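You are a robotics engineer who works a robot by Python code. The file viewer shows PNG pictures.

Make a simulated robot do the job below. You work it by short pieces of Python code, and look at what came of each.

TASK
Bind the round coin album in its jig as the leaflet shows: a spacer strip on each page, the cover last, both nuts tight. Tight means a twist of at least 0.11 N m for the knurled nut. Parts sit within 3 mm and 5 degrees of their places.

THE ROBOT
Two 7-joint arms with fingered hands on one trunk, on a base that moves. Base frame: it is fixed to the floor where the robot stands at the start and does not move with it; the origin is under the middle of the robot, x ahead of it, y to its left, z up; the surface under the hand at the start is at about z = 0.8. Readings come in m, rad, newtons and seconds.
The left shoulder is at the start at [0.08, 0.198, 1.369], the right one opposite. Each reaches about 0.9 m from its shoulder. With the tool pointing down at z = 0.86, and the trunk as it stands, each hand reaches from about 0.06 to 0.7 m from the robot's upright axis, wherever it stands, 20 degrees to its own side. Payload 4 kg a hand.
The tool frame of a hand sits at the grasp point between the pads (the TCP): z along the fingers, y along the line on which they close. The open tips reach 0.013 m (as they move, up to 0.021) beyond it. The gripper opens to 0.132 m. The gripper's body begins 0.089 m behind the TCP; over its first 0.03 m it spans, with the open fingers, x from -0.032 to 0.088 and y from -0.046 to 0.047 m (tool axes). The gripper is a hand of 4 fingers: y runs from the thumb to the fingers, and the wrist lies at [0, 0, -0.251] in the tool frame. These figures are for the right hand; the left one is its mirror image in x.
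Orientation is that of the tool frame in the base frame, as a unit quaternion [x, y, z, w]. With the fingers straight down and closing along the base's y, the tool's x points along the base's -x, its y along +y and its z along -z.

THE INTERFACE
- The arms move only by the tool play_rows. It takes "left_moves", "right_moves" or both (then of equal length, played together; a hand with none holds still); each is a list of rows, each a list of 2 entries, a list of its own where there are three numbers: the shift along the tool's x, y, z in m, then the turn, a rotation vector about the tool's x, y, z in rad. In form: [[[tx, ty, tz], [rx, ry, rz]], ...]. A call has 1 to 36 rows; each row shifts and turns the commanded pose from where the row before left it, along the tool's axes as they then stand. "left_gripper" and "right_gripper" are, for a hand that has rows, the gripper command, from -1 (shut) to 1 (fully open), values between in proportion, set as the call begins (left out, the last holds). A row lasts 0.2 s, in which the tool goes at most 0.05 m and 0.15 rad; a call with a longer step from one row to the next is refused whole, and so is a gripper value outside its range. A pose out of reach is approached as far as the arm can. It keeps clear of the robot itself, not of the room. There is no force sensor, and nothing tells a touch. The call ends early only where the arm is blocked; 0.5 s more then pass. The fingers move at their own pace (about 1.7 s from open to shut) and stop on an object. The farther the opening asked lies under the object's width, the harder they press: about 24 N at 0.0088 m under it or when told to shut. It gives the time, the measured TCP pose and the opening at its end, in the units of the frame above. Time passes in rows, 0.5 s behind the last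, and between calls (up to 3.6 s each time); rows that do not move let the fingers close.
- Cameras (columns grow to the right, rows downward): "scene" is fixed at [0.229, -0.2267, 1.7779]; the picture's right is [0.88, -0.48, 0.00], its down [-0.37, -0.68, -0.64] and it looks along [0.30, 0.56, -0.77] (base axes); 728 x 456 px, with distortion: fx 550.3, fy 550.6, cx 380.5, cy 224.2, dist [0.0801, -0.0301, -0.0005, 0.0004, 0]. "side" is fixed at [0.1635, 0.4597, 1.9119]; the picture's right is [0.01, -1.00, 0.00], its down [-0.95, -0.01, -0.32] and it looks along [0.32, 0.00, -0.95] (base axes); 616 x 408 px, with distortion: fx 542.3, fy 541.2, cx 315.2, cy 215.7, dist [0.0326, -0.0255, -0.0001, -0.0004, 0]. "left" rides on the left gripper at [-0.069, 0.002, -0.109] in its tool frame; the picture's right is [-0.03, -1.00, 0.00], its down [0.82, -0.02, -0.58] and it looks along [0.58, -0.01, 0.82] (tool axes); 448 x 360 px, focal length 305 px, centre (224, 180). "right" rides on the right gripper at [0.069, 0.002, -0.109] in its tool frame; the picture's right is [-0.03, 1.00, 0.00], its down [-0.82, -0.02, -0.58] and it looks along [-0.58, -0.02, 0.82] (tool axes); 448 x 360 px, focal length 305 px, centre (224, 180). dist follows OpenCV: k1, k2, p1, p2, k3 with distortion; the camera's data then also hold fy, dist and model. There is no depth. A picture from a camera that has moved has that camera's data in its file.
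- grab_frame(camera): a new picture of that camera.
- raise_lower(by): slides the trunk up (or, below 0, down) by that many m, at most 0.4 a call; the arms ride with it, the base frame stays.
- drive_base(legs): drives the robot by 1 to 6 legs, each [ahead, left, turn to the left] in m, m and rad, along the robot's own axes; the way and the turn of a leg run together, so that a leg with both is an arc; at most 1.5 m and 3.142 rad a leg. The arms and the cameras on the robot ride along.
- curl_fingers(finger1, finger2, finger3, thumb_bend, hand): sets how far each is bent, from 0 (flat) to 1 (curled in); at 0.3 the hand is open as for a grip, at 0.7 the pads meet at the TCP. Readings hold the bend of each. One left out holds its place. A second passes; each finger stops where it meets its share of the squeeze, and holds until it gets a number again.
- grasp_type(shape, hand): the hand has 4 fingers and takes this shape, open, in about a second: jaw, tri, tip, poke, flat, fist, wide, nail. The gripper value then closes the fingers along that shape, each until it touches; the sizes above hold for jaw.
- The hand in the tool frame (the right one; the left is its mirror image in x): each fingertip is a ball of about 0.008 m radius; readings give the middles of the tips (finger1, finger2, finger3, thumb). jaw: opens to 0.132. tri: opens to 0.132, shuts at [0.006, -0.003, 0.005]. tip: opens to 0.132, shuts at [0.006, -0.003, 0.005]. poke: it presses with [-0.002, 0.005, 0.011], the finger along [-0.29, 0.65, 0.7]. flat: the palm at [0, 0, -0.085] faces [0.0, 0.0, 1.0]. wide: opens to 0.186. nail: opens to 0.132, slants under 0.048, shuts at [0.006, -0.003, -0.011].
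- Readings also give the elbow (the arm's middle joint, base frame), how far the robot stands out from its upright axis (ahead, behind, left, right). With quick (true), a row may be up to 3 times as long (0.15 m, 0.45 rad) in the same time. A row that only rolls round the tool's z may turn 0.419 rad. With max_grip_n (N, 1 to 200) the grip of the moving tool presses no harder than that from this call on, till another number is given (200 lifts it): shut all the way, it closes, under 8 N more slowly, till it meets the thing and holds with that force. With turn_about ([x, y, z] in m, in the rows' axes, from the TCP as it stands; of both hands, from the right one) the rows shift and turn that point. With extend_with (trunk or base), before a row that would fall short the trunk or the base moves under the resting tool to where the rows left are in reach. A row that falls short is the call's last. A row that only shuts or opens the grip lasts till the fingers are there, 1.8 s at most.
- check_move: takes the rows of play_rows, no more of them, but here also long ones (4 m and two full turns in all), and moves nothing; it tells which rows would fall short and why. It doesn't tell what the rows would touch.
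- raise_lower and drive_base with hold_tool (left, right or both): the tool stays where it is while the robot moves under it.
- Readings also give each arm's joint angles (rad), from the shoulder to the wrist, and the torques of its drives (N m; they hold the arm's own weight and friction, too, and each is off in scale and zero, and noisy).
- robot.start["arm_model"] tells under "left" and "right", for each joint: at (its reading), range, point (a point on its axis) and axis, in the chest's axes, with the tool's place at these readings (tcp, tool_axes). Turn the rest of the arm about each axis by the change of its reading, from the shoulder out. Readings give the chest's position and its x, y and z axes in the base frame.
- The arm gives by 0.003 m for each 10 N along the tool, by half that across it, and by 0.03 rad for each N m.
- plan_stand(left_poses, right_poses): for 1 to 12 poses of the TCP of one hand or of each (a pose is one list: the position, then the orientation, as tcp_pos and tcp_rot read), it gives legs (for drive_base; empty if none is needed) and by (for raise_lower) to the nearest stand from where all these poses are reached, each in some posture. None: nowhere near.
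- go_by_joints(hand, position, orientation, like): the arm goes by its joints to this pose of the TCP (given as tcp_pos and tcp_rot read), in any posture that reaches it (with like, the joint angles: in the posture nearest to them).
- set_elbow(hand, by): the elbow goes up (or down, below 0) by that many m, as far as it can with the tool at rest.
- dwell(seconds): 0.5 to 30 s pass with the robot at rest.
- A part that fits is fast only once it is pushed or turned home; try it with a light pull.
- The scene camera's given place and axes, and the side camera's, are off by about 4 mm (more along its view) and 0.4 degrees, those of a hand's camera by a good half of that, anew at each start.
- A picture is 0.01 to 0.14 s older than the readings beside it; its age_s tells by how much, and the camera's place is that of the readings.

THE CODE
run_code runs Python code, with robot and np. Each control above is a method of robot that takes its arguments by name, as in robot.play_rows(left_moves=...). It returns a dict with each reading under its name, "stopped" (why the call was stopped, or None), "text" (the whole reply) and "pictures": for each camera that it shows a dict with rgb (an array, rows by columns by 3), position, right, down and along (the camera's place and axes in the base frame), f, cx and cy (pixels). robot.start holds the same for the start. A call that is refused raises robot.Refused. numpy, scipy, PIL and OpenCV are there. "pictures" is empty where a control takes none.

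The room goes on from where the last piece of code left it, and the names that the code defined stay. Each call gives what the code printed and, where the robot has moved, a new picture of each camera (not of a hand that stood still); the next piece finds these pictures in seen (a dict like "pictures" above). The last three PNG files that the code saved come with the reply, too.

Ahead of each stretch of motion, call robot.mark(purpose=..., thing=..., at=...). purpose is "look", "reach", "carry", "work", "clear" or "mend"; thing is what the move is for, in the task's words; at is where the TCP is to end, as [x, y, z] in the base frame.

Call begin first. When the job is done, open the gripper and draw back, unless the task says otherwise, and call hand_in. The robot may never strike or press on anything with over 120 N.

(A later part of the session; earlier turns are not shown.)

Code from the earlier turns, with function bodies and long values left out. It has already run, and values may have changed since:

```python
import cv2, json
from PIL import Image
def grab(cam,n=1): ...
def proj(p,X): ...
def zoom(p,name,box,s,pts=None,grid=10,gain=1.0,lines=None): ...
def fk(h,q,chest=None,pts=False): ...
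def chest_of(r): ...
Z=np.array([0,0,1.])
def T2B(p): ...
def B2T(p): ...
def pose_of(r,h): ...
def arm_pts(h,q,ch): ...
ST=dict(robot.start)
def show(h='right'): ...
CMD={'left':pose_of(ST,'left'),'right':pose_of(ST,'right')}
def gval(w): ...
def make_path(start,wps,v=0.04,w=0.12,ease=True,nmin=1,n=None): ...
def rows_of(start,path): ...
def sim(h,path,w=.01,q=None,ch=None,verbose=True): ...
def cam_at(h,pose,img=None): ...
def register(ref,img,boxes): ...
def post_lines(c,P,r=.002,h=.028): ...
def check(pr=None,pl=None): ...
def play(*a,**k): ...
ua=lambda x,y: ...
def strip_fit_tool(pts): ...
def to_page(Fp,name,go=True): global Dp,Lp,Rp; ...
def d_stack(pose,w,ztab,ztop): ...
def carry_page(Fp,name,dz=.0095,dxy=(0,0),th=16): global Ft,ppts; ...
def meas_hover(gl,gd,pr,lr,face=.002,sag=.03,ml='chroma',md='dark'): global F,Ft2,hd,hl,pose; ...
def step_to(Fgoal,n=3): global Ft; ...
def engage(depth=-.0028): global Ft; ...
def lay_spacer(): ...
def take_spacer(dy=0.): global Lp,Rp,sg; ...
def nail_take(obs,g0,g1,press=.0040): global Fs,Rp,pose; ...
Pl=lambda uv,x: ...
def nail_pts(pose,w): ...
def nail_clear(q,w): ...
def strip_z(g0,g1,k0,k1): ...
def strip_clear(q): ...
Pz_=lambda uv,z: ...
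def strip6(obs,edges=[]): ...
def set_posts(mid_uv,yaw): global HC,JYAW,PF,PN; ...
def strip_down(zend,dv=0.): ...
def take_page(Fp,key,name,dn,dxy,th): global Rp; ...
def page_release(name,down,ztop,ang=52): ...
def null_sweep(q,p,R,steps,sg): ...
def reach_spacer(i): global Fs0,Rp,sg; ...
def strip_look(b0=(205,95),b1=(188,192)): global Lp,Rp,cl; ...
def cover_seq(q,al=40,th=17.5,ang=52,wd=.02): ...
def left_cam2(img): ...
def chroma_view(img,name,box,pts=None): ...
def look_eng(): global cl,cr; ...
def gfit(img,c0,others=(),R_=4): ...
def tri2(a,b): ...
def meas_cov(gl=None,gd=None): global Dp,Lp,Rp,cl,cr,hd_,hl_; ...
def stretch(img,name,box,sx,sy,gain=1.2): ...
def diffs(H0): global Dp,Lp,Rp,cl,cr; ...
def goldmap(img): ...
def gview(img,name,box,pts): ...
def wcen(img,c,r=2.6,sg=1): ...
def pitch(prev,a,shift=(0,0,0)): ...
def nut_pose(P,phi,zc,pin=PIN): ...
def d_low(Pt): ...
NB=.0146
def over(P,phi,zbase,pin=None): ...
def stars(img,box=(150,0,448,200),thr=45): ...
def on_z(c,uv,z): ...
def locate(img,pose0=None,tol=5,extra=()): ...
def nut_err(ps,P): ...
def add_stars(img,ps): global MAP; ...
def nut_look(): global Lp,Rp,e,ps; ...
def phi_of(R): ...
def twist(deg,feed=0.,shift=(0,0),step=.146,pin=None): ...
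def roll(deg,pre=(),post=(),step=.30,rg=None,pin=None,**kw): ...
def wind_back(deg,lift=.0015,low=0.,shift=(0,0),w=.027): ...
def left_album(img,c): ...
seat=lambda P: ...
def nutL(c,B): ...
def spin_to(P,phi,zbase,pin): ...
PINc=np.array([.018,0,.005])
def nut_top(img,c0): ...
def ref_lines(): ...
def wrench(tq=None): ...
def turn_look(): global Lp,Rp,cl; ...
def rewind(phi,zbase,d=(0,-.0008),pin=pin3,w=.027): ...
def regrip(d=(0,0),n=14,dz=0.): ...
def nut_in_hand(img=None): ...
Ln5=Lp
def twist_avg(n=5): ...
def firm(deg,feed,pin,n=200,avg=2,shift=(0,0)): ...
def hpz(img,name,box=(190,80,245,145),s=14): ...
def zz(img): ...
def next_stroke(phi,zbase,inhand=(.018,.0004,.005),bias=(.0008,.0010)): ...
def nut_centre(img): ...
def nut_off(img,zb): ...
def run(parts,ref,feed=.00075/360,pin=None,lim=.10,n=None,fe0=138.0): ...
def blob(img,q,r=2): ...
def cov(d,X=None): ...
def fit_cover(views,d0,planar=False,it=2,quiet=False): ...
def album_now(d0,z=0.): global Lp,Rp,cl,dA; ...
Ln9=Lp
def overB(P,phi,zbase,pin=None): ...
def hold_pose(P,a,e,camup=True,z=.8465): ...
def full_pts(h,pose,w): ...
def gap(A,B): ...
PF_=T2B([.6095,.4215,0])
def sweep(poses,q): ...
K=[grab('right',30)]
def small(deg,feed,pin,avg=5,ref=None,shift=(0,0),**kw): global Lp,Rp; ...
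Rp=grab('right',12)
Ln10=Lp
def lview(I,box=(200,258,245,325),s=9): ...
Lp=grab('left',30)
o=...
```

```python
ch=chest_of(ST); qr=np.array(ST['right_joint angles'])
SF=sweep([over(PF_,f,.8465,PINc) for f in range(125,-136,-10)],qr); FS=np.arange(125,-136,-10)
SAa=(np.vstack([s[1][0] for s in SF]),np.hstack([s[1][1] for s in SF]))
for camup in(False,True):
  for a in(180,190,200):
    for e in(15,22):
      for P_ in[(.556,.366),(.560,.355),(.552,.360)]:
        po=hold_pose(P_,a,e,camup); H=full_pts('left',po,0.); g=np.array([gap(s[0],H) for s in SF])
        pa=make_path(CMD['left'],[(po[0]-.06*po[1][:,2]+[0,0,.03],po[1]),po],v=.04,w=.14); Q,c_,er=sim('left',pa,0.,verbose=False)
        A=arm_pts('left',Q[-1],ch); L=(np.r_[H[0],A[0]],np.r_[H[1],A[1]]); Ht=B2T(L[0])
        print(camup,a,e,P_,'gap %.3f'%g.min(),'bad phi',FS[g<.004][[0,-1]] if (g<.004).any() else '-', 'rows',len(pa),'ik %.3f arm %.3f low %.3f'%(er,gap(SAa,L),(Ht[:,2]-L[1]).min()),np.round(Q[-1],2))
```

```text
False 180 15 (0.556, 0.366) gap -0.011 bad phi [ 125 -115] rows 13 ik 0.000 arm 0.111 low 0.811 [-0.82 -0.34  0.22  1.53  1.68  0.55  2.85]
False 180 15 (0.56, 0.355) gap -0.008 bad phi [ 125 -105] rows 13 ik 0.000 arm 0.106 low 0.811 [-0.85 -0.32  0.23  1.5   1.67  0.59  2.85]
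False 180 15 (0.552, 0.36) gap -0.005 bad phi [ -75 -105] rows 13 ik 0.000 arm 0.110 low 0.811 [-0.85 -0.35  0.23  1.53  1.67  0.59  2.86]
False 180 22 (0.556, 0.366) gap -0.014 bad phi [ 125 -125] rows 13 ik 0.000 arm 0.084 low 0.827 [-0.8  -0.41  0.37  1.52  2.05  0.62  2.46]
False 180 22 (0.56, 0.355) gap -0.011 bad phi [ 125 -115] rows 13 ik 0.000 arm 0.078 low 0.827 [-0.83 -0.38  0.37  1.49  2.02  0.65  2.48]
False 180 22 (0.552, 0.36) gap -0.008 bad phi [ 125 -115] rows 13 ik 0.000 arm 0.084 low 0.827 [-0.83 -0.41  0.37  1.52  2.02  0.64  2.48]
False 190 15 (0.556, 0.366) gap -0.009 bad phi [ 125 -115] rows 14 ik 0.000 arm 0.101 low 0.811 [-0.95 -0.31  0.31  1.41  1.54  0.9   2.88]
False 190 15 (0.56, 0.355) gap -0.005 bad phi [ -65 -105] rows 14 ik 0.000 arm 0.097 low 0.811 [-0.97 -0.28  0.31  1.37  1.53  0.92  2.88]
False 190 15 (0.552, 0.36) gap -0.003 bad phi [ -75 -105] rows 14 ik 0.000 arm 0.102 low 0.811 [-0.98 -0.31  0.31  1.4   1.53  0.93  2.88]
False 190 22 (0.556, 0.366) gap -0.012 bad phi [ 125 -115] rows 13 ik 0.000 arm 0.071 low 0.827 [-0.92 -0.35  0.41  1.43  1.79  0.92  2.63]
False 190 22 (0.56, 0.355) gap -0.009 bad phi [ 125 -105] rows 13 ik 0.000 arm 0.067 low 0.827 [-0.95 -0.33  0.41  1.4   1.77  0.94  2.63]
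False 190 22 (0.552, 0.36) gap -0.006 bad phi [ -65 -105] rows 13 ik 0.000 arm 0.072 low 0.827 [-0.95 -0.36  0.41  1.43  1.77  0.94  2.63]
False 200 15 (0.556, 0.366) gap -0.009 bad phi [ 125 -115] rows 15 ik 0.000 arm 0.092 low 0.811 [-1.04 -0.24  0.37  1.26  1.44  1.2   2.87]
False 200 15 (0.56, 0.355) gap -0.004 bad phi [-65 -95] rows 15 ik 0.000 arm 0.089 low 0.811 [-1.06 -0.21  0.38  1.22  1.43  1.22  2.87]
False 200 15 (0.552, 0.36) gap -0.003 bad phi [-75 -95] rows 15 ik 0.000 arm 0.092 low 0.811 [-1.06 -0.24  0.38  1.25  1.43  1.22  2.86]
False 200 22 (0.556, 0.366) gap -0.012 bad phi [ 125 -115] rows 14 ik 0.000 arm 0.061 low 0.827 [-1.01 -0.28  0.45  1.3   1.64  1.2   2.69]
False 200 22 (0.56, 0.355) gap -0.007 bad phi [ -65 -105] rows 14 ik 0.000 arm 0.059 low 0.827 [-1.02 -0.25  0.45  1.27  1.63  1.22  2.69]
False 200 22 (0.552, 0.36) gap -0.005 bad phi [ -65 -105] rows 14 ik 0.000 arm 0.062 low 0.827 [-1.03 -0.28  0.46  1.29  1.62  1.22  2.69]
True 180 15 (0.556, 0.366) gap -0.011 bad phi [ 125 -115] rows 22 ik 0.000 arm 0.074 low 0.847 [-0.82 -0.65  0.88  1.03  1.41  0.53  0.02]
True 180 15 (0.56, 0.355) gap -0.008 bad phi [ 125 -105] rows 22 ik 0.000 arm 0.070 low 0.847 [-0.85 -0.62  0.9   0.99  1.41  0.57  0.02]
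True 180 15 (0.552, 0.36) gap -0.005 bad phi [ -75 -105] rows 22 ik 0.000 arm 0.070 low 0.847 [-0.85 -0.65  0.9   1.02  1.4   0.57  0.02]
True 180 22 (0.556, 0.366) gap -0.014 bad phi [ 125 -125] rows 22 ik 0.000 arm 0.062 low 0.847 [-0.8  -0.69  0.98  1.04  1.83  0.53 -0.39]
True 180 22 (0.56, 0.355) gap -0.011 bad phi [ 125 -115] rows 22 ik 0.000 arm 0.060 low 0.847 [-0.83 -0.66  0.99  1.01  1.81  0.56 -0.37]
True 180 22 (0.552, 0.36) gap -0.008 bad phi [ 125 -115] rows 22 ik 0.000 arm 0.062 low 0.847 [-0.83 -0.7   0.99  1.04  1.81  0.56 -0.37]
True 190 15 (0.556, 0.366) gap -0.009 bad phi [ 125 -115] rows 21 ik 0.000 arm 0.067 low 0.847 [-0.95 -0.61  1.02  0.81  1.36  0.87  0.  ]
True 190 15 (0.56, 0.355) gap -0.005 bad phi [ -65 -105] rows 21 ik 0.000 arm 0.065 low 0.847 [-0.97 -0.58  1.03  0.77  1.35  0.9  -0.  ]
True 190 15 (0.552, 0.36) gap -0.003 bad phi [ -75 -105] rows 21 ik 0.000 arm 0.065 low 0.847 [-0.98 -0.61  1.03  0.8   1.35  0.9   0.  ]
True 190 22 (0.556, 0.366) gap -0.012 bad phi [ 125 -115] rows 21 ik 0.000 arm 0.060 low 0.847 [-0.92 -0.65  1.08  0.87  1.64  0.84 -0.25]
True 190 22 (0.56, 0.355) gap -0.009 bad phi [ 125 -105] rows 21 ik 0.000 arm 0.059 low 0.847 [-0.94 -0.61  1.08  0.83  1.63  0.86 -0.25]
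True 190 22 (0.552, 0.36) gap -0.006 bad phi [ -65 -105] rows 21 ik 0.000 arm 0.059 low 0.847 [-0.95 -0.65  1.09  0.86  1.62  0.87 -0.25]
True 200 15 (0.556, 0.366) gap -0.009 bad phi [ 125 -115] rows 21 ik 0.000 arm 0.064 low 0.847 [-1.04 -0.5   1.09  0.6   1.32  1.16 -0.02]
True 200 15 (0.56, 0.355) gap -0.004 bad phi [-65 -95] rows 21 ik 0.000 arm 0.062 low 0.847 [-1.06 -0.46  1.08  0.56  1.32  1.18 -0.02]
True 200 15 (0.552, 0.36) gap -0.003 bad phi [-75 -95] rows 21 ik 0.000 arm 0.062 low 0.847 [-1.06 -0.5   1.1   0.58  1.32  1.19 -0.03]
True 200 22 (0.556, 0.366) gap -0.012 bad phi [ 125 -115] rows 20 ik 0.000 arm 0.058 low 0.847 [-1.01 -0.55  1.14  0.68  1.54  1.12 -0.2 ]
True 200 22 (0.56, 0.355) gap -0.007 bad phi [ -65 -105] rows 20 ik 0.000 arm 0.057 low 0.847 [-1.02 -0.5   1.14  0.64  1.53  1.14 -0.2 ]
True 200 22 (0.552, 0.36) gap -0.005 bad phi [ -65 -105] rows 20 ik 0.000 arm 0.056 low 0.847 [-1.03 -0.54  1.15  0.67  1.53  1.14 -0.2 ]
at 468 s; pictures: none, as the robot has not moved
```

```python
HOLD=hold_pose((.556,.358),195,18,False); hov=(HOLD[0]+[0,0,.010]-.004*HOLD[1][:,2],HOLD[1])
mid=(HOLD[0]-.055*HOLD[1][:,2]+[0,0,.03],HOLD[1])
pl=make_path(CMD['left'],[mid,hov],v=.036,w=.14)
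p,R=CMD['right']; pr=[(p+[0,0,.0015],R)]
Q,c_,er=sim('left',pl,0.); ch=chest_of(ST)
RH=full_pts('right',pr[0],.027); RA_=arm_pts('right',np.array(ST['right_joint angles']),ch); RR=(np.r_[RH[0],RA_[0]],np.r_[RH[1],RA_[1]])
for i,(po,q) in enumerate(zip(pl,Q)):
    w=max(0,.132-i*.0155); H=full_pts('left',po,w); A=arm_pts('left',q,ch); L=(np.r_[H[0],A[0]],np.r_[H[1],A[1]]); Ht=B2T(L[0])
    rad=np.linalg.norm(Ht[:,:2]-[.586,.3818],axis=1); st=(np.hypot(np.maximum(rad-.07,0),np.maximum(Ht[:,2]-.847,0))-L[1]).min()
    print(i,np.round(B2T(po[0]),3),'right %.3f low %.3f stack %.3f zmin %.3f'%(gap(RR,L),(d_low(Ht)-L[1]).min(),st,(Ht[:,2]-L[1]).min()),'trunk %.3f'%(np.linalg.norm((L[0]-ch[0])[:,:2],axis=1)-L[1])[:len(H[0])].min())
print(robot.check_move(left_moves=rows_of(CMD['left'],pl))['text'][:600])
```

```text
left rows 14 ik err 0.0002 leaflet clr 0.104 q end [-1.02 -0.31  0.41  1.37  1.59  1.1   2.74] qmin [-1.15 -1.06  0.41  1.34  1.56  1.1  -0.11] qmax [-0.09 -0.31  1.59  1.95  2.5   2.35  2.74]
0 [0.37  0.551 0.958] right 0.164 low 0.121 stack 0.208 zmin 0.942 trunk 0.304
1 [0.373 0.512 0.957] right 0.136 low 0.126 stack 0.188 zmin 0.937 trunk 0.286
2 [0.378 0.479 0.956] right 0.115 low 0.129 stack 0.172 zmin 0.933 trunk 0.256
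3 [0.386 0.451 0.955] right 0.098 low 0.129 stack 0.158 zmin 0.929 trunk 0.221
4 [0.396 0.426 0.952] right 0.086 low 0.129 stack 0.145 zmin 0.926 trunk 0.192
5 [0.408 0.406 0.949] right 0.076 low 0.125 stack 0.134 zmin 0.922 trunk 0.167
6 [0.422 0.389 0.946] right 0.070 low 0.122 stack 0.123 zmin 0.918 trunk 0.148
7 [0.438 0.375 0.942] right 0.066 low 0.107 stack 0.108 zmin 0.914 trunk 0.134
8 [0.455 0.364 0.937] right 0.063 low 0.090 stack 0.091 zmin 0.910 trunk 0.126
9 [0.473 0.355 0.931] right 0.062 low 0.072 stack 0.075 zmin 0.901 trunk 0.125
10 [0.492 0.349 0.925] right 0.050 low 0.056 stack 0.060 zmin 0.880 trunk 0.131
11 [0.512 0.344 0.917] right 0.041 low 0.044 stack 0.045 zmin 0.862 trunk 0.146
12 [0.539 0.351 0.896] right 0.040 low 0.023 stack 0.023 zmin 0.841 trunk 0.173
13 [0.553 0.357 0.884] right 0.044 low 0.011 stack 0.011 zmin 0.829 trunk 0.188
every row is in reach
left fingertips at the last pose, as now bent (base frame): [[0.487, 0.413, 0.864], [0.497, 0.419, 0.898], [0.426, 0.548, 0.899], [0.417, 0.544, 0.864]]
at 468 s; pictures: scene, side
```

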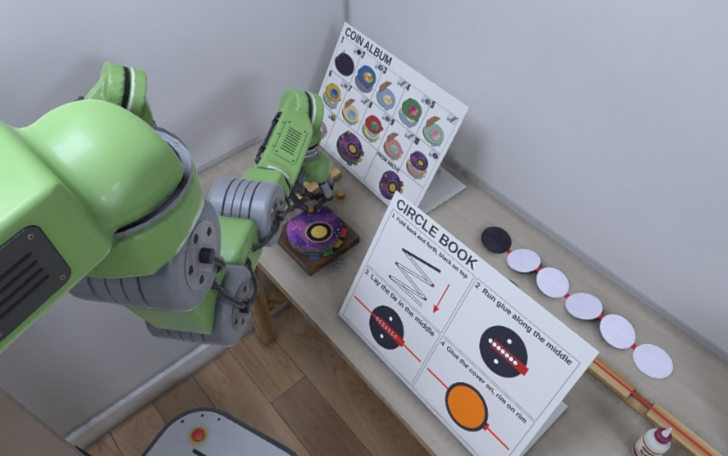

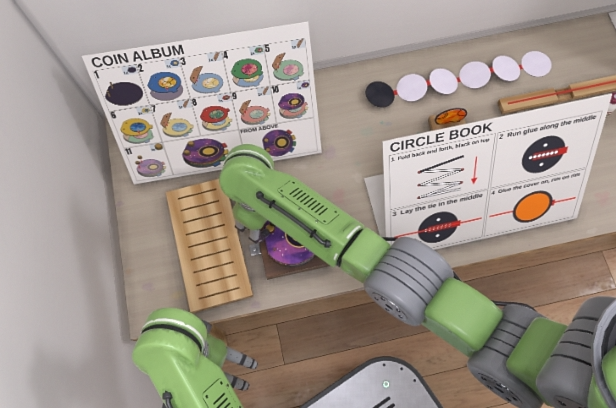

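```python
def path_about(start,wps,off,v=.036,w=.14):
    off=np.array(off); f=lambda po:(po[0]+po[1]@off,po[1])
    for n in range(4,36):
        pa=make_path(f(start),[f(x) for x in wps],v=v,w=w,n=n); pa=[(p-R@off,R) for p,R in pa]; al=[start]+pa
        if all(np.linalg.norm(al[i+1][0]-al[i][0])<v*1.25 for i in range(len(pa))): return pa
def left_report(pl,RR,w0=.132):
    Q,c_,er=sim('left',pl,0.); ch=chest_of(ST); out=[]
    for i,(po,q) in enumerate(zip(pl,Q)):
        w=max(0,w0-i*.0155); H=full_pts('left',po,w); A=arm_pts('left',q,ch); L=(np.r_[H[0],A[0]],np.r_[H[1],A[1]]); Ht=B2T(L[0])
        rad=np.linalg.norm(Ht[:,:2]-[.586,.3818],axis=1); st=(np.hypot(np.maximum(rad-.07,0),np.maximum(Ht[:,2]-.847,0))-L[1]).min()
        out.append([*B2T(po[0]),gap(RR,L),(d_low(Ht)-L[1]).min(),st,(np.linalg.norm((H[0]-ch[0])[:,:2],axis=1)-H[1]).min()])
    print('u v z | right low stack trunk'); print(np.round(out,3))
mid=(HOLD[0]-.03*HOLD[1][:,2]+[0,0,.028],HOLD[1])
pl=path_about(CMD['left'],[mid,hov],[0,0,-.09]); left_report(pl,RR)
print(robot.check_move(left_moves=rows_of(CMD['left'],pl))['text'][:100])
```

```text
left rows 13 ik err 0.0002 leaflet clr 0.104 q end [-1.02 -0.31  0.41  1.37  1.59  1.1   2.74] qmin [-1.09 -1.04  0.41  1.34  1.59  1.1  -0.1 ] qmax [-0.1  -0.31  1.59  1.86  2.48  2.35  2.74]
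u v z | right low stack trunk
[[0.372 0.548 0.958 0.161 0.12  0.205 0.303]
 [0.378 0.505 0.957 0.128 0.124 0.182 0.285]
 [0.387 0.468 0.955 0.102 0.124 0.162 0.254]
 [0.399 0.437 0.951 0.082 0.122 0.145 0.221]
 [0.414 0.411 0.948 0.068 0.117 0.13  0.195]
 [0.43  0.391 0.943 0.059 0.115 0.117 0.174]
 [0.447 0.375 0.938 0.051 0.1   0.103 0.159]
 [0.465 0.364 0.933 0.048 0.081 0.084 0.151]
 [0.484 0.356 0.927 0.051 0.064 0.067 0.148]
 [0.502 0.352 0.92  0.042 0.049 0.052 0.151]
 [0.521 0.351 0.914 0.035 0.04  0.04  0.158]
 [0.54  0.353 0.898 0.037 0.025 0.025 0.175]
 [0.553 0.357 0.884 0.044 0.011 0.011 0.188]]
every row is in reach
left fingertips at the last pose, as now bent (base frame): [[0.487, 0.414, 0.
at 468 s; pictures: scene, side
```

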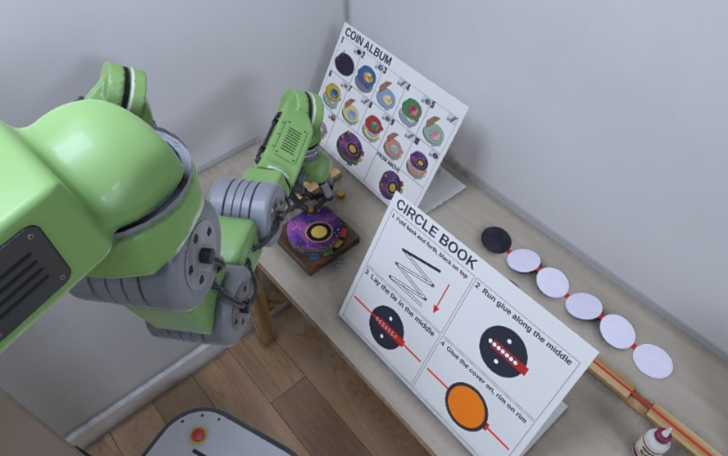

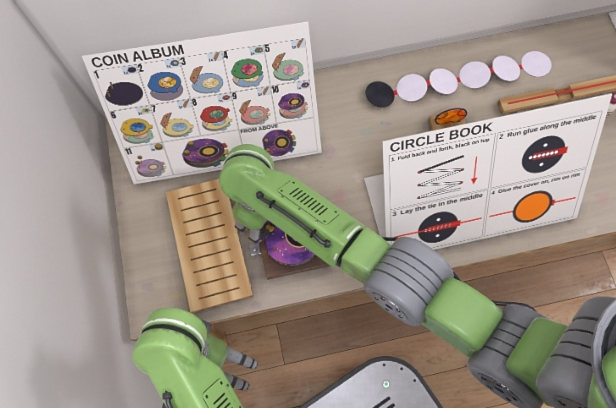

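```python
p,R=CMD['right']; Pn=p+R@np.array([.0193,.0007,.005]); print(B2T(Pn))
zb=p[2]-NB+.003
pr=[(p,R),(p+[0,0,.002],R)]+make_path((p+[0,0,.002],R),[over(Pn,75,zb,PINc),over(Pn,108,zb,PINc)],v=.01,w=.135)
print(len(pr),len(pl))
n=max(len(pr),len(pl)); print(min(gap(full_pts('right',pr[min(i,len(pr)-1)],.027),full_pts('left',pl[min(i,len(pl)-1)],max(0,.132-i*.0155))) for i in range(n)))
if check(pr,pl):
    robot.mark(purpose='reach',thing='coin album cover, to hold it down',at=pl[-1][0].tolist())
    play(right=pr,left=pl,rg=gval(.027),lg=-1,max_grip_n=30)
    Rp=grab('right',8); Lp=grab('left',12); Dp=grab('side',8); Sp=grab('scene',8)
    print(ST['left_fingertips'],ST['left_joint torques']); nut_off(Rp,.8462)
    zoom(Lp,'l.png',(0,0,448,360),3,grid=20,gain=1.5); zoom(Rp,'r.png',(0,0,448,200),3,grid=20,gain=1.4); zoom(Sp,'s.png',(250,185,370,305),8,grid=10,gain=1.4)
```

```text
[0.6088 0.4198 0.852 ]
12 13
0.012462751093307039
every row is in reach
right n 13 err mm [ 0.4 -0.2  2.6] mrad [-0.  6. -1.] w 0.027 q [-0.363, 0.175, 0.997, 0.393, 0.614, -1.906, -2.135] t 471.5
left n 13 err mm [ 2.2 -1.6 -0.6] mrad [ 3. -2. -4.] w 0.033 q [-1.026, -0.319, 0.426, 1.361, 1.583, 1.105, 2.738] t 471.5
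[[-0.0182, 0.0222, 0.0057], [0.0184, 0.023, 0.0049], [0.0186, -0.0222, 0.005], [-0.0183, -0.0256, 0.0047]] [-0.25, 6.24, 9.04, 7.16, -0.94, -0.36, -0.08]
px [217.7 136.7] low by 1.8 mm off x,y mm [-0.1  0.5]
at 472 s; pictures: scene, right, left, side, l.png, r.png, s.png
```

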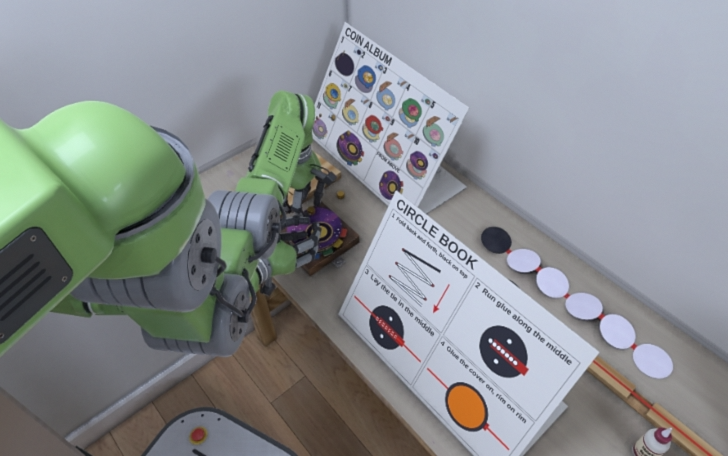

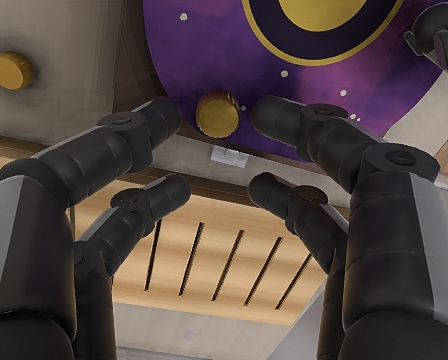

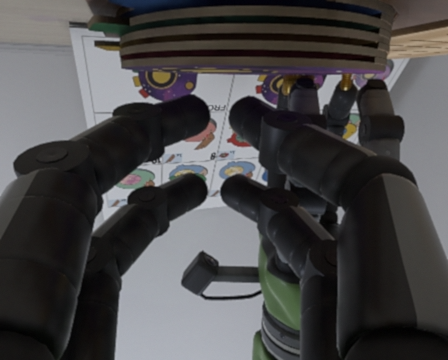

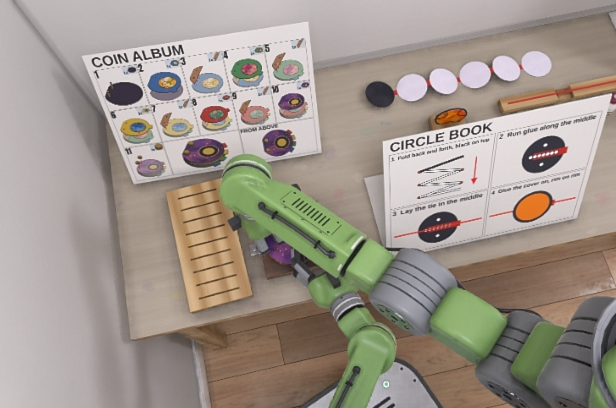

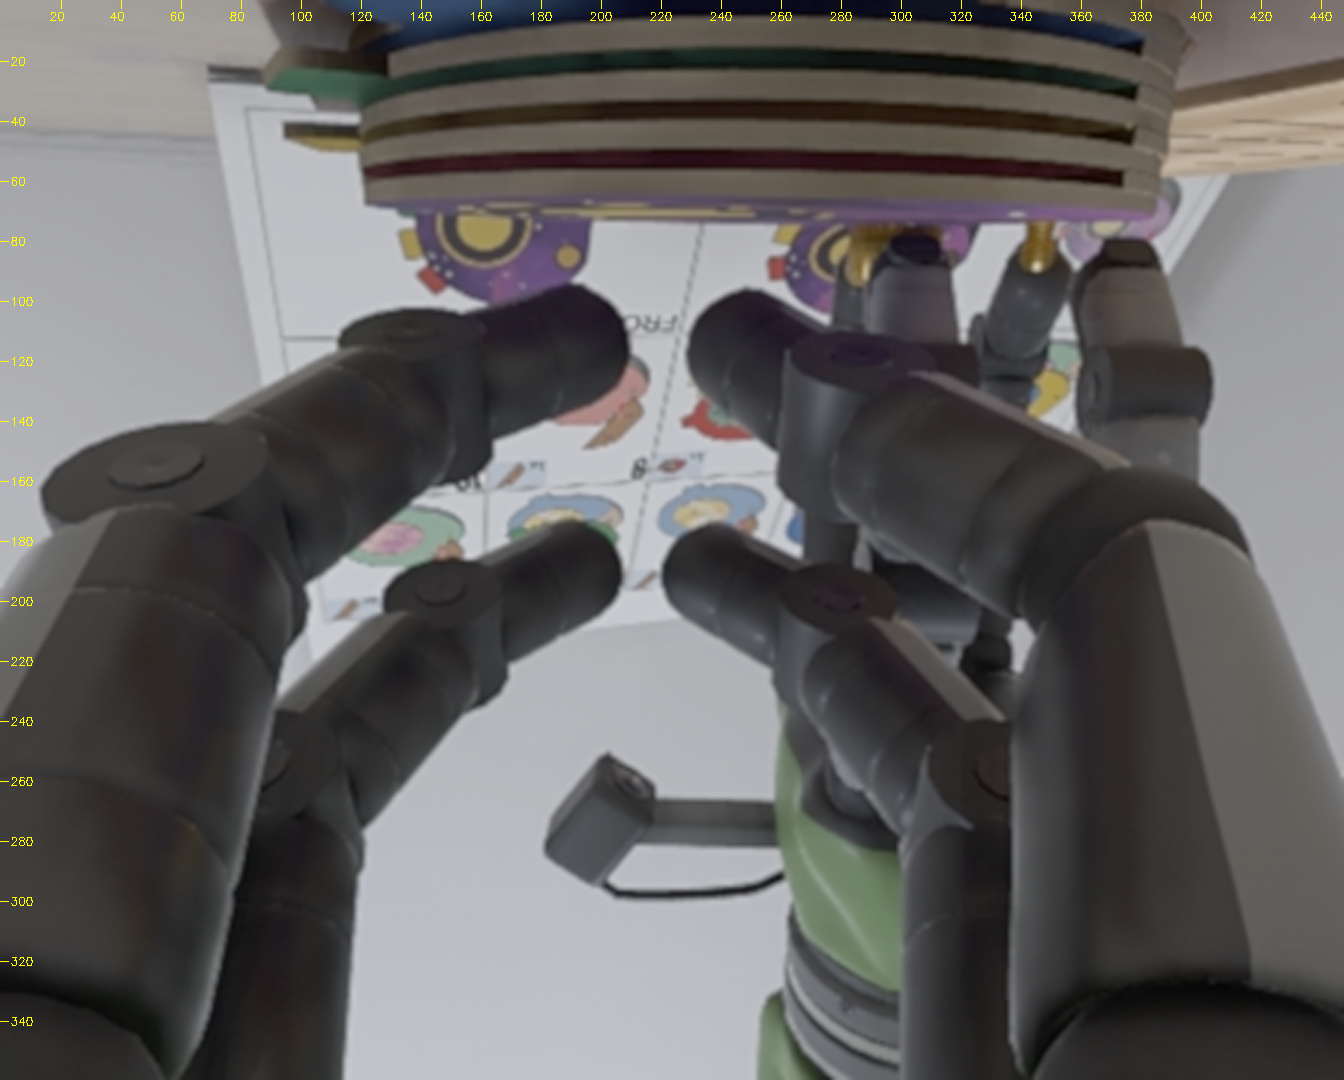

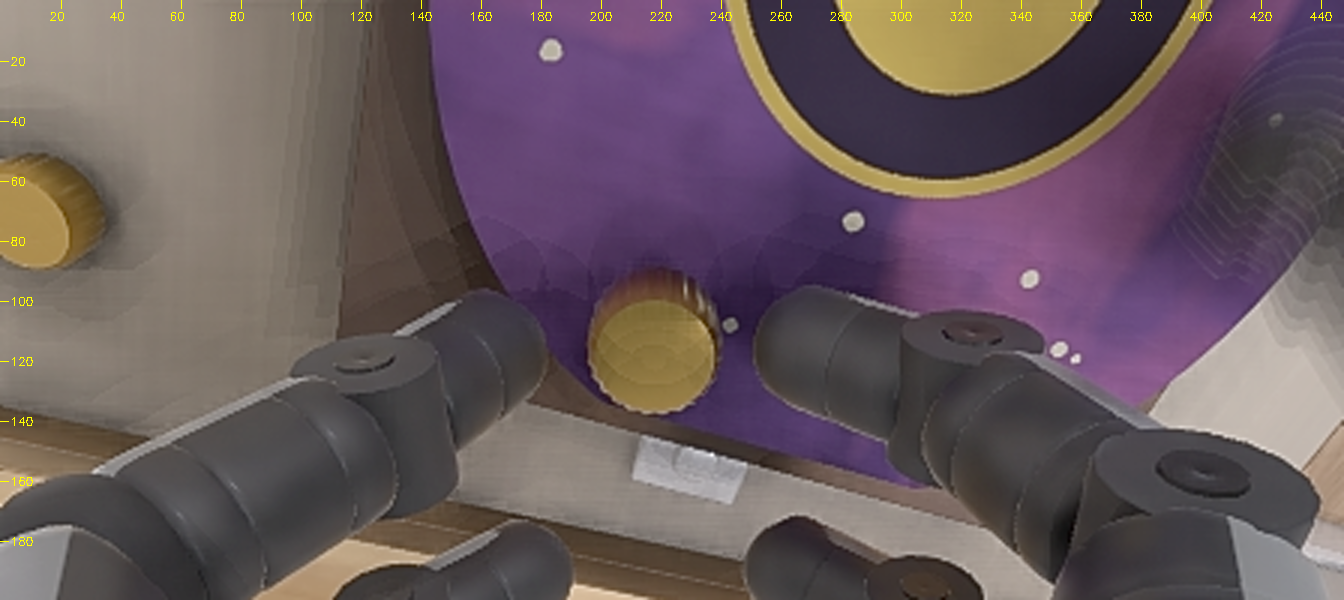

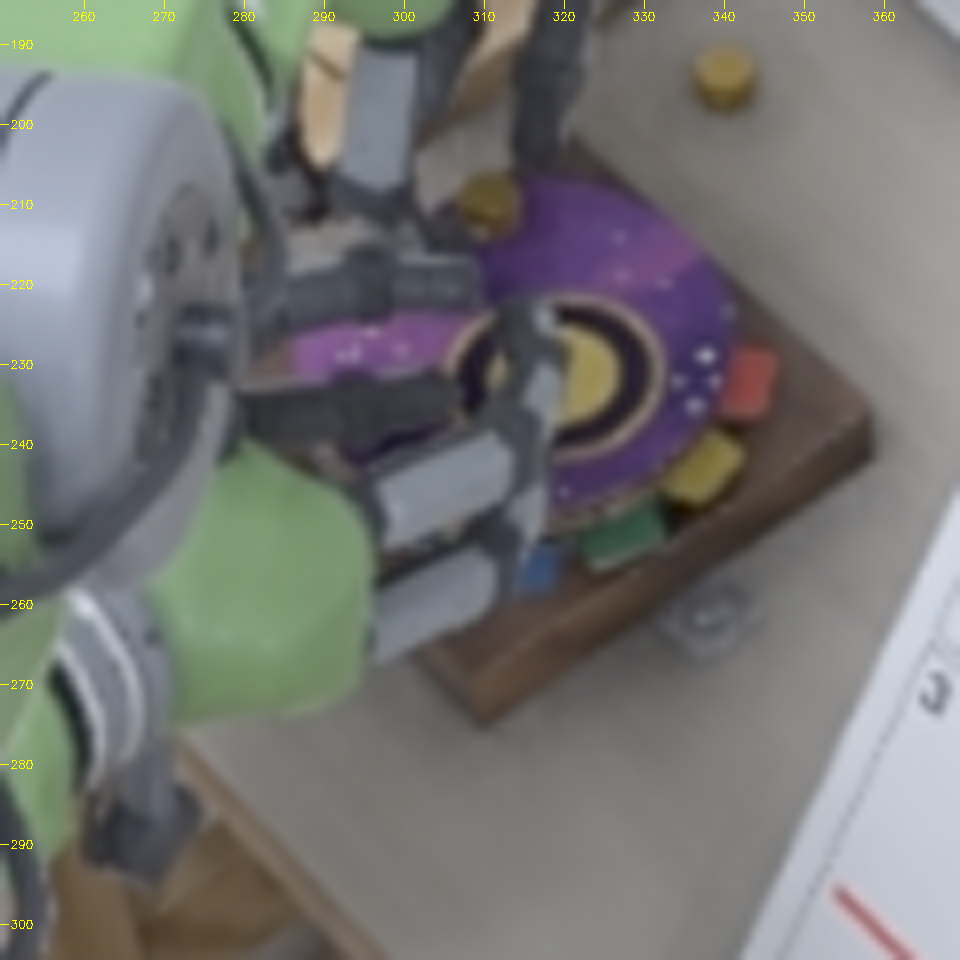

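```python
Lp=grab('left',24); cL=cam_at('left',pose_of(ST,'left')); show('left')
def flip(name): Image.open(name).rotate(180).save(name)
t_=np.linspace(0,2*np.pi,60)
rim=lambda z,c=(.586,.3805),r=.06:np.array([T2B([c[0]+r*np.cos(a),min(c[1]+r*np.sin(a),c[1]+.052),z]) for a in t_])
zoom(Lp,'l.png',(100,0,420,150),4,grid=10,gain=1.6,lines=[proj(cL,rim(.847))]+nutL(cL,T2B([.6088,.4198,.847]))+post_lines(cL,T2B([.565,.420,.8539]),r=.0025,h=.007))
zoom(Lp,'l2.png',(270,55,370,105),13,grid=5,gain=1.8)
```

```text
left t 471.5 tcp [0.5553 0.3556 0.8838] z [ 0.92   0.243 -0.307] x [0.297 0.076 0.952] w 0.033 q [-1.026, -0.319, 0.426, 1.361, 1.583, 1.105, 2.738]
at 472 s; pictures: l.png, l2.png
```

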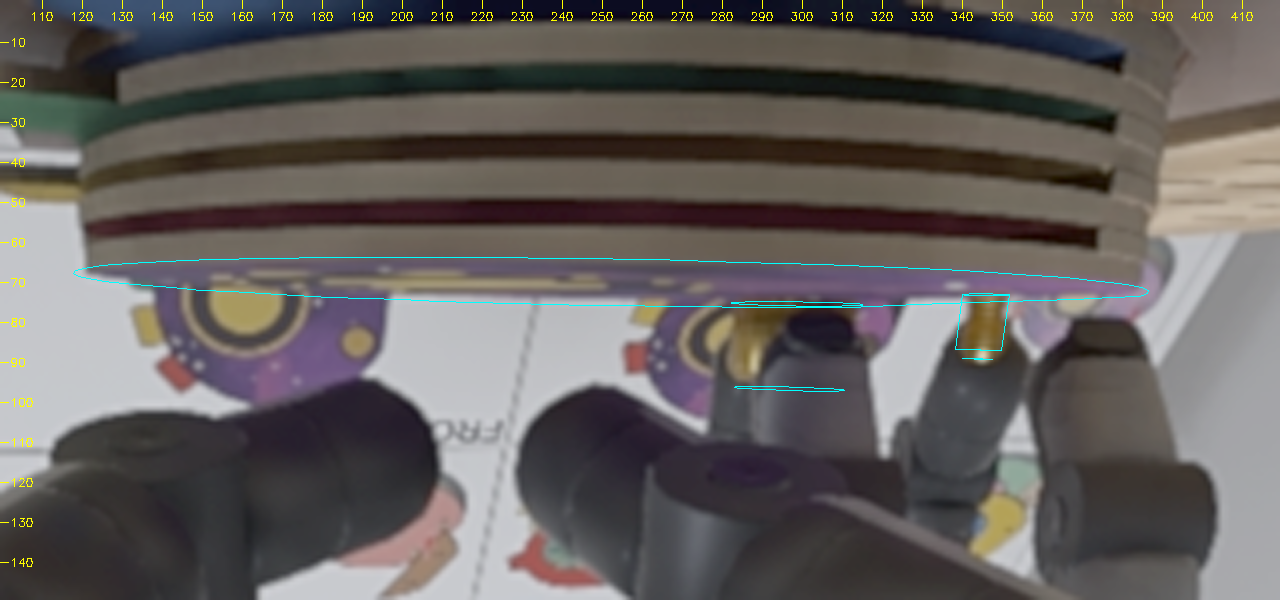

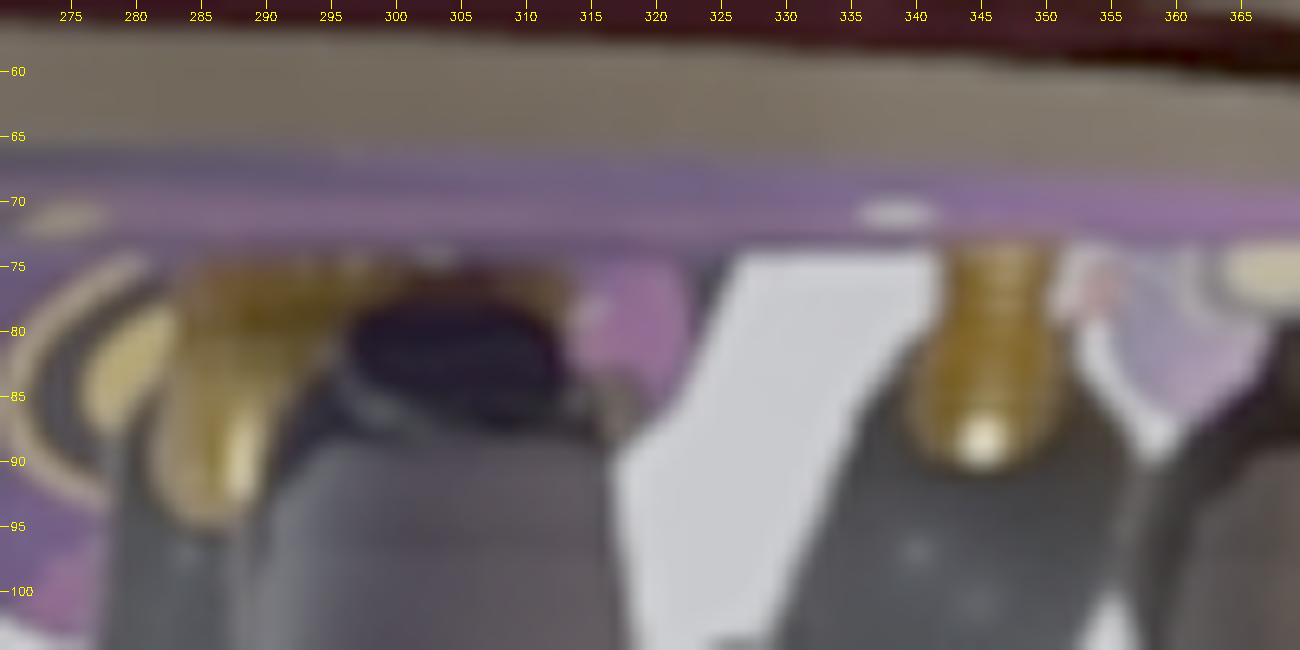

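```python
TQL=np.array(ST['left_joint torques'])
def left_force():
    q=np.array(ST['left_joint angles']); p,R,Pj,Aj=fk('left',q,chest_of(ST),True); c=p+R@np.array([-.018,0,.005]); yh=R[:,1]
    M=np.array([[Aj[j]@np.cross(c-Pj[j],-Z),Aj[j]@np.cross(c-Pj[j],yh)] for j in(4,5)]); return np.linalg.solve(M,(np.array(ST['left_joint torques'])-TQL)[4:6])
tg=(HOLD[0]+T2B([-.001,.001,-.0015]),HOLD[1]); pl=make_path(CMD['left'],[(tg[0]+[0,0,.005],tg[1]),tg],v=.003)
robot.mark(purpose='work',thing='coin album cover, held down',at=tg[0].tolist()); play(left=pl)
print('press, side N',np.round(left_force(),1),ST['left_joint torques'],ST['left_fingertips'])
Lp=grab('left',16); Rp=grab('right',8); nut_off(Rp,.8462)
zoom(Lp,'l.png',(100,0,420,150),4,grid=10,gain=1.6)
```

```text
left n 6 err mm [ 2.6 -1.8  1.5] mrad [ 5. -2. -1.] w 0.0 q [-1.012, -0.291, 0.398, 1.326, 1.562, 1.077, 2.786] t 474.0
press, side N [8.3 3.7] [-1.7, 4.7, 6.56, 4.57, 0.72, -0.51, -0.01] [[-0.0183, 0.0056, 0.006], [0.0178, 0.0058, 0.0063], [0.0176, -0.0009, 0.0029], [-0.0181, 0.0034, -0.0005]]
px [221.4 138.8] low by 2.3 mm off x,y mm [-1.3  2. ]
at 476 s; pictures: scene, left, side, l.png
```

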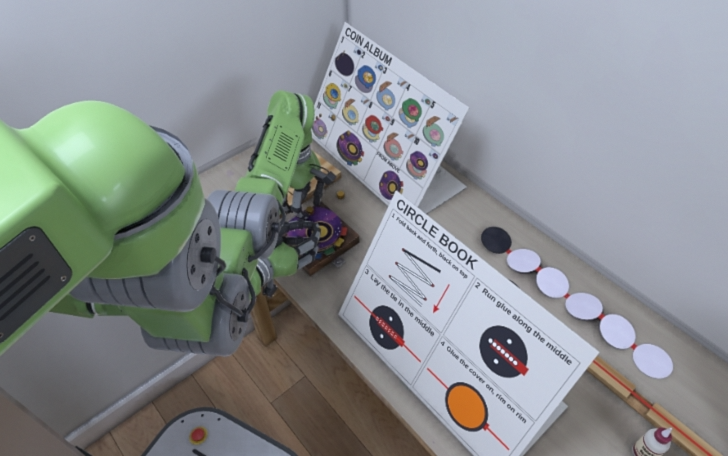

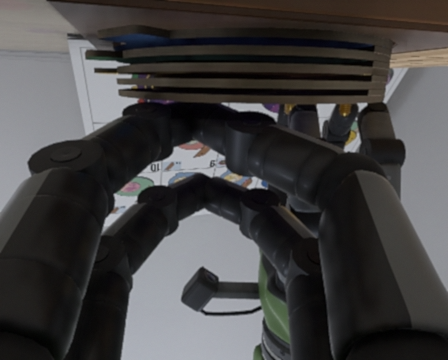

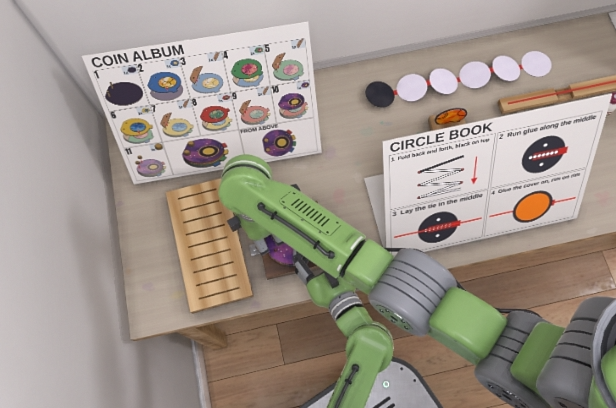

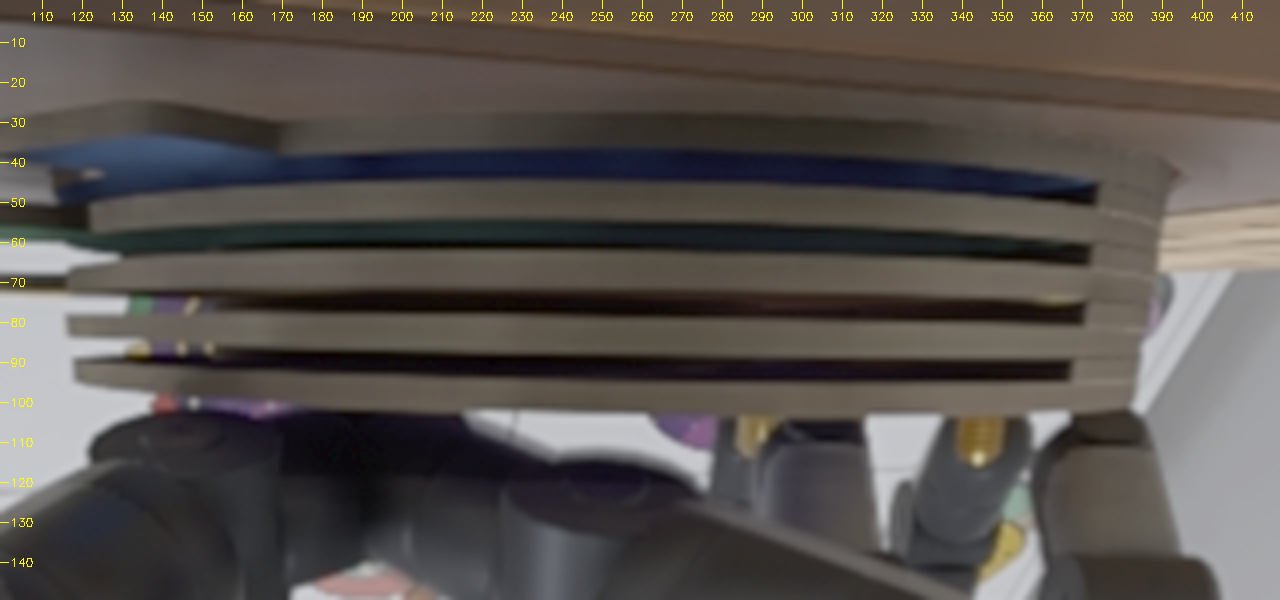

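```python
Rp=grab('right',8); o=nut_off(Rp,.8462)
p,R=CMD['right']; pr=[(p+R@np.array([o[0],o[1],0])*.9+[0,0,-.0012],R)]*2
p,R=CMD['left']; pl=[(p+[0,0,-.0008],R),(p+[0,0,-.0016],R)]
robot.mark(purpose='reach',thing='knurled nut',at=pr[-1][0].tolist()); play(right=pr,left=pl)
print('press, side N',np.round(left_force(),1),ST['left_fingertips'])
Rp=grab('right',8); nut_off(Rp,.8462); Lh0=Lp=grab('left',16)
zoom(Rp,'r.png',(180,75,250,150),12,grid=10,gain=1.4,lines=ref_lines()); zoom(Lp,'l.png',(100,0,420,150),4,grid=10,gain=1.6)
```

```text
px [221.4 138.9] low by 2.3 mm off x,y mm [-1.3  2.1]
right n 2 err mm [0.5 2.1 3.9] mrad [-0.  6. -1.] w 0.027 q [-0.368, 0.171, 0.998, 0.393, 0.614, -1.904, -2.131] t 481.3
left n 2 err mm [ 2.  -2.8  4. ] mrad [ 4. -6. -3.] w 0.0 q [-1.014, -0.29, 0.394, 1.325, 1.559, 1.077, 2.791] t 481.3
press, side N [9.4 2.9] [[-0.0183, 0.0056, 0.006], [0.0178, 0.0058, 0.0063], [0.0176, -0.0009, 0.0029], [-0.0202, 0.0035, -0.0006]]
px [217.  136.7] low by 1.9 mm off x,y mm [-0.1  0.3]
at 484 s; pictures: scene, side, r.png, l.png
```

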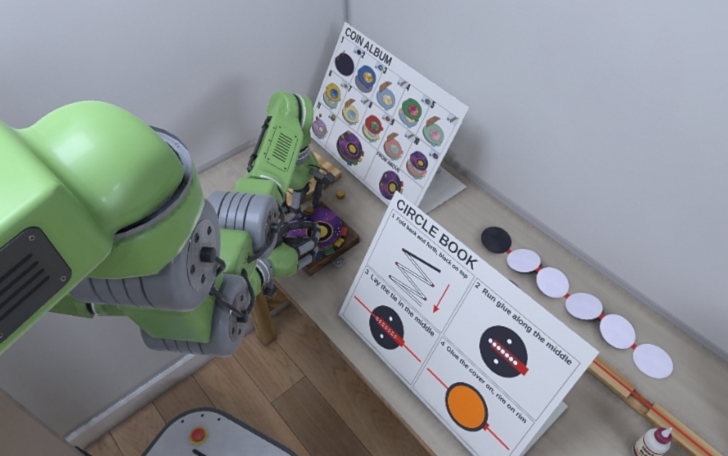

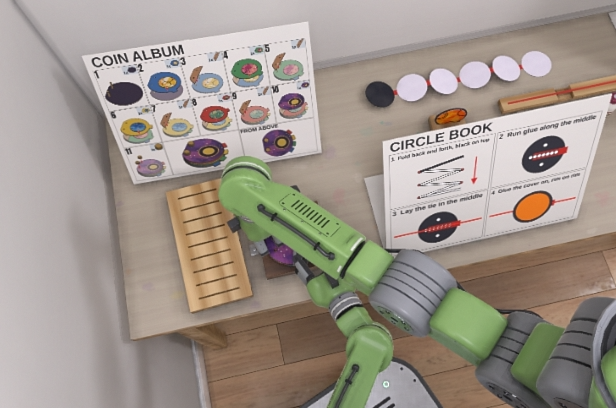

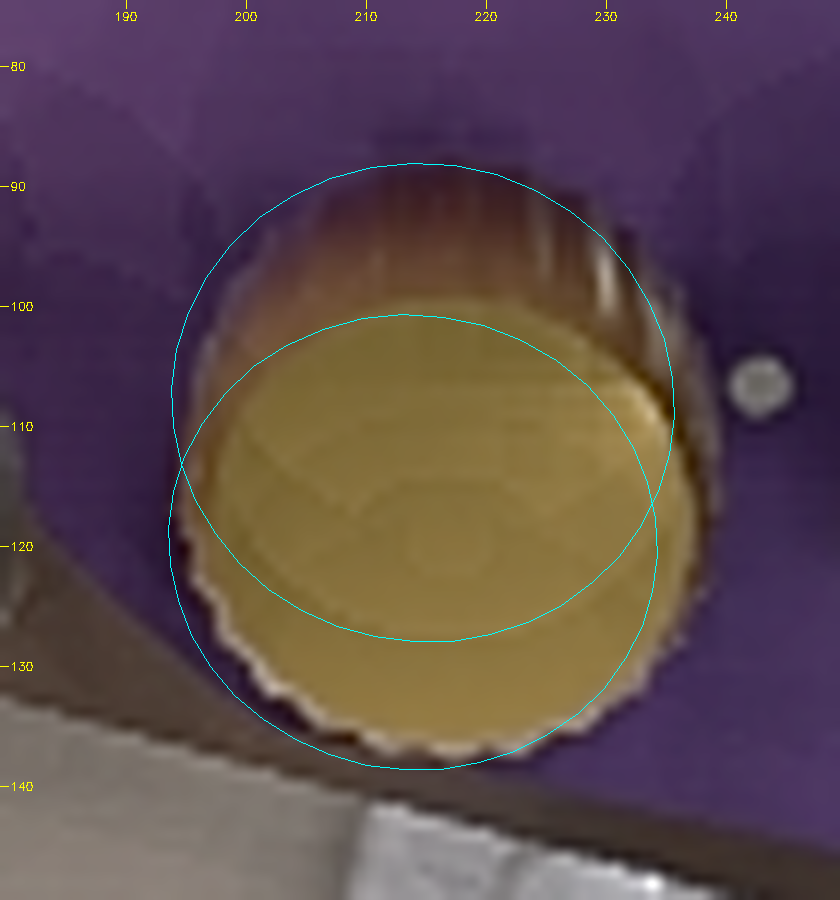

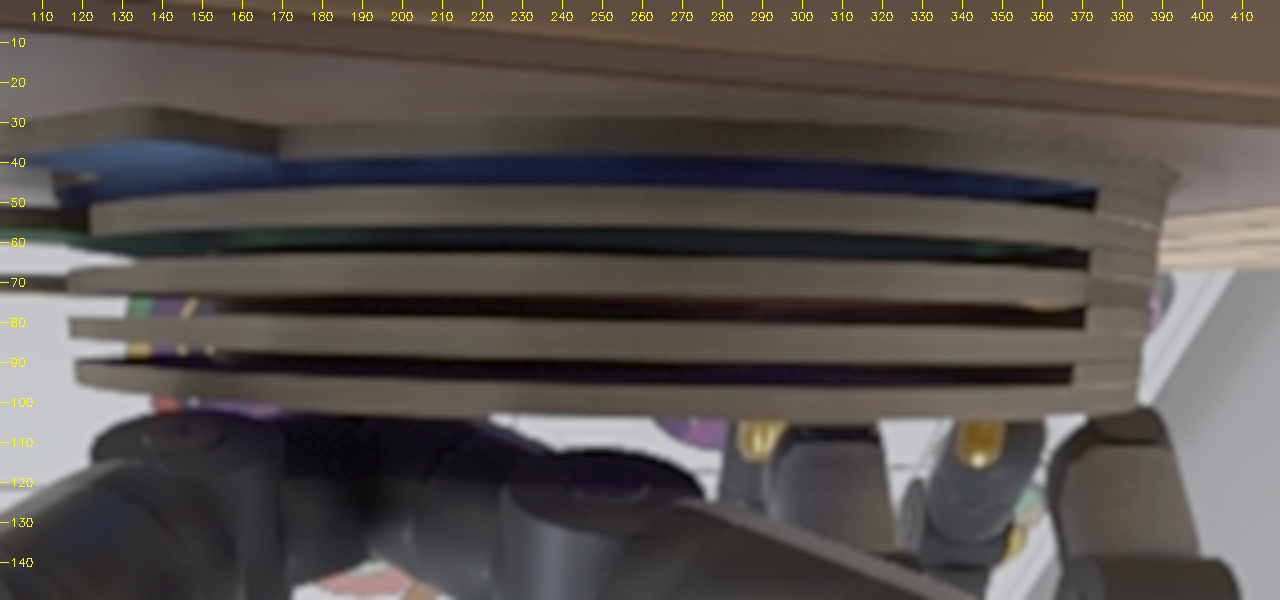

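```python
p,R=CMD['right']; pr=[(p+[0,0,-.0006*k],R) for k in(1,2,3)]+[(p+[0,0,-.0018],R)]*2
robot.mark(purpose='work',thing='knurled nut',at=pr[-1][0].tolist()); play(right=pr,rg=-1,max_grip_n=200)
K=[grab('right',10)]; print(nut_in_hand(K[0]),ST['right_fingertips'],np.round(wrench(),3))
def tstep(deg,feed,pin,avg=3,shift=(0,0),step=.12,**kw):
    pa=twist(deg,feed,pin=pin,step=step,shift=shift); robot.mark(purpose='work',thing='knurled nut',at=pa[-1][0].tolist())
    play(right=pa,**kw); x=twist_avg(avg); global Lp,Rp; Rp=grab('right',10); K.append(Rp); Lp=grab('left',6)
    print('phi',round(phi_of(CMD['right'][1]),1),'far edge',round(nut_in_hand(),1),'tips',ST['right_fingertips'][0],ST['right_fingertips'][3],'left N',np.round(left_force(),1)); return x
def kshow(n=3,box=(190,80,245,145),s=9):
    ims=[]
    for k in K[-n:]:
        zoom(k,'t.png',box,s,grid=5,gain=1.4); ims.append(np.array(Image.open('t.png')))
    Image.fromarray(np.hstack(ims)).save('h.png'); zoom(Lp,'t.png',(100,0,420,150),4,grid=10,gain=1.6)
if abs(nut_in_hand(K[0])-138)<3: tstep(22.5,.0001,np.array([.018,.0003,.005]))
kshow(2,s=12)
```

```text
right n 5 err mm [0.7 2.1 8.2] mrad [-16.  15.   4.] w 0.0023 q [-0.367, 0.201, 0.983, 0.372, 0.621, -1.92, -2.129] t 485.8
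140.55924306965136 [[0.0181, 0.0109, 0.0008], [-0.0182, 0.0121, 0.0079], [-0.0179, -0.0023, 0.0043], [0.02, -0.0023, -0.0003]] [-0.165 -1.012 -0.002]
right n 4 err mm [-0.2  2.4  8. ] mrad [-9.  9.  8.] w 0.0014 q [-0.36, 0.225, 0.991, 0.318, 0.597, -1.874, -1.77] t 487.1
twist [ 0.002 -0.087  0.014  0.013] mean [-1.024  1.375 -0.015] q7 -1.768
phi 85.5 far edge 136.2 tips [0.0177, 0.0058, 0.0029] [0.0194, -0.0095, 0.0057] left N [ 0.2 -0. ]
at 491 s; pictures: scene, right, left, side, h.png, t.png
```

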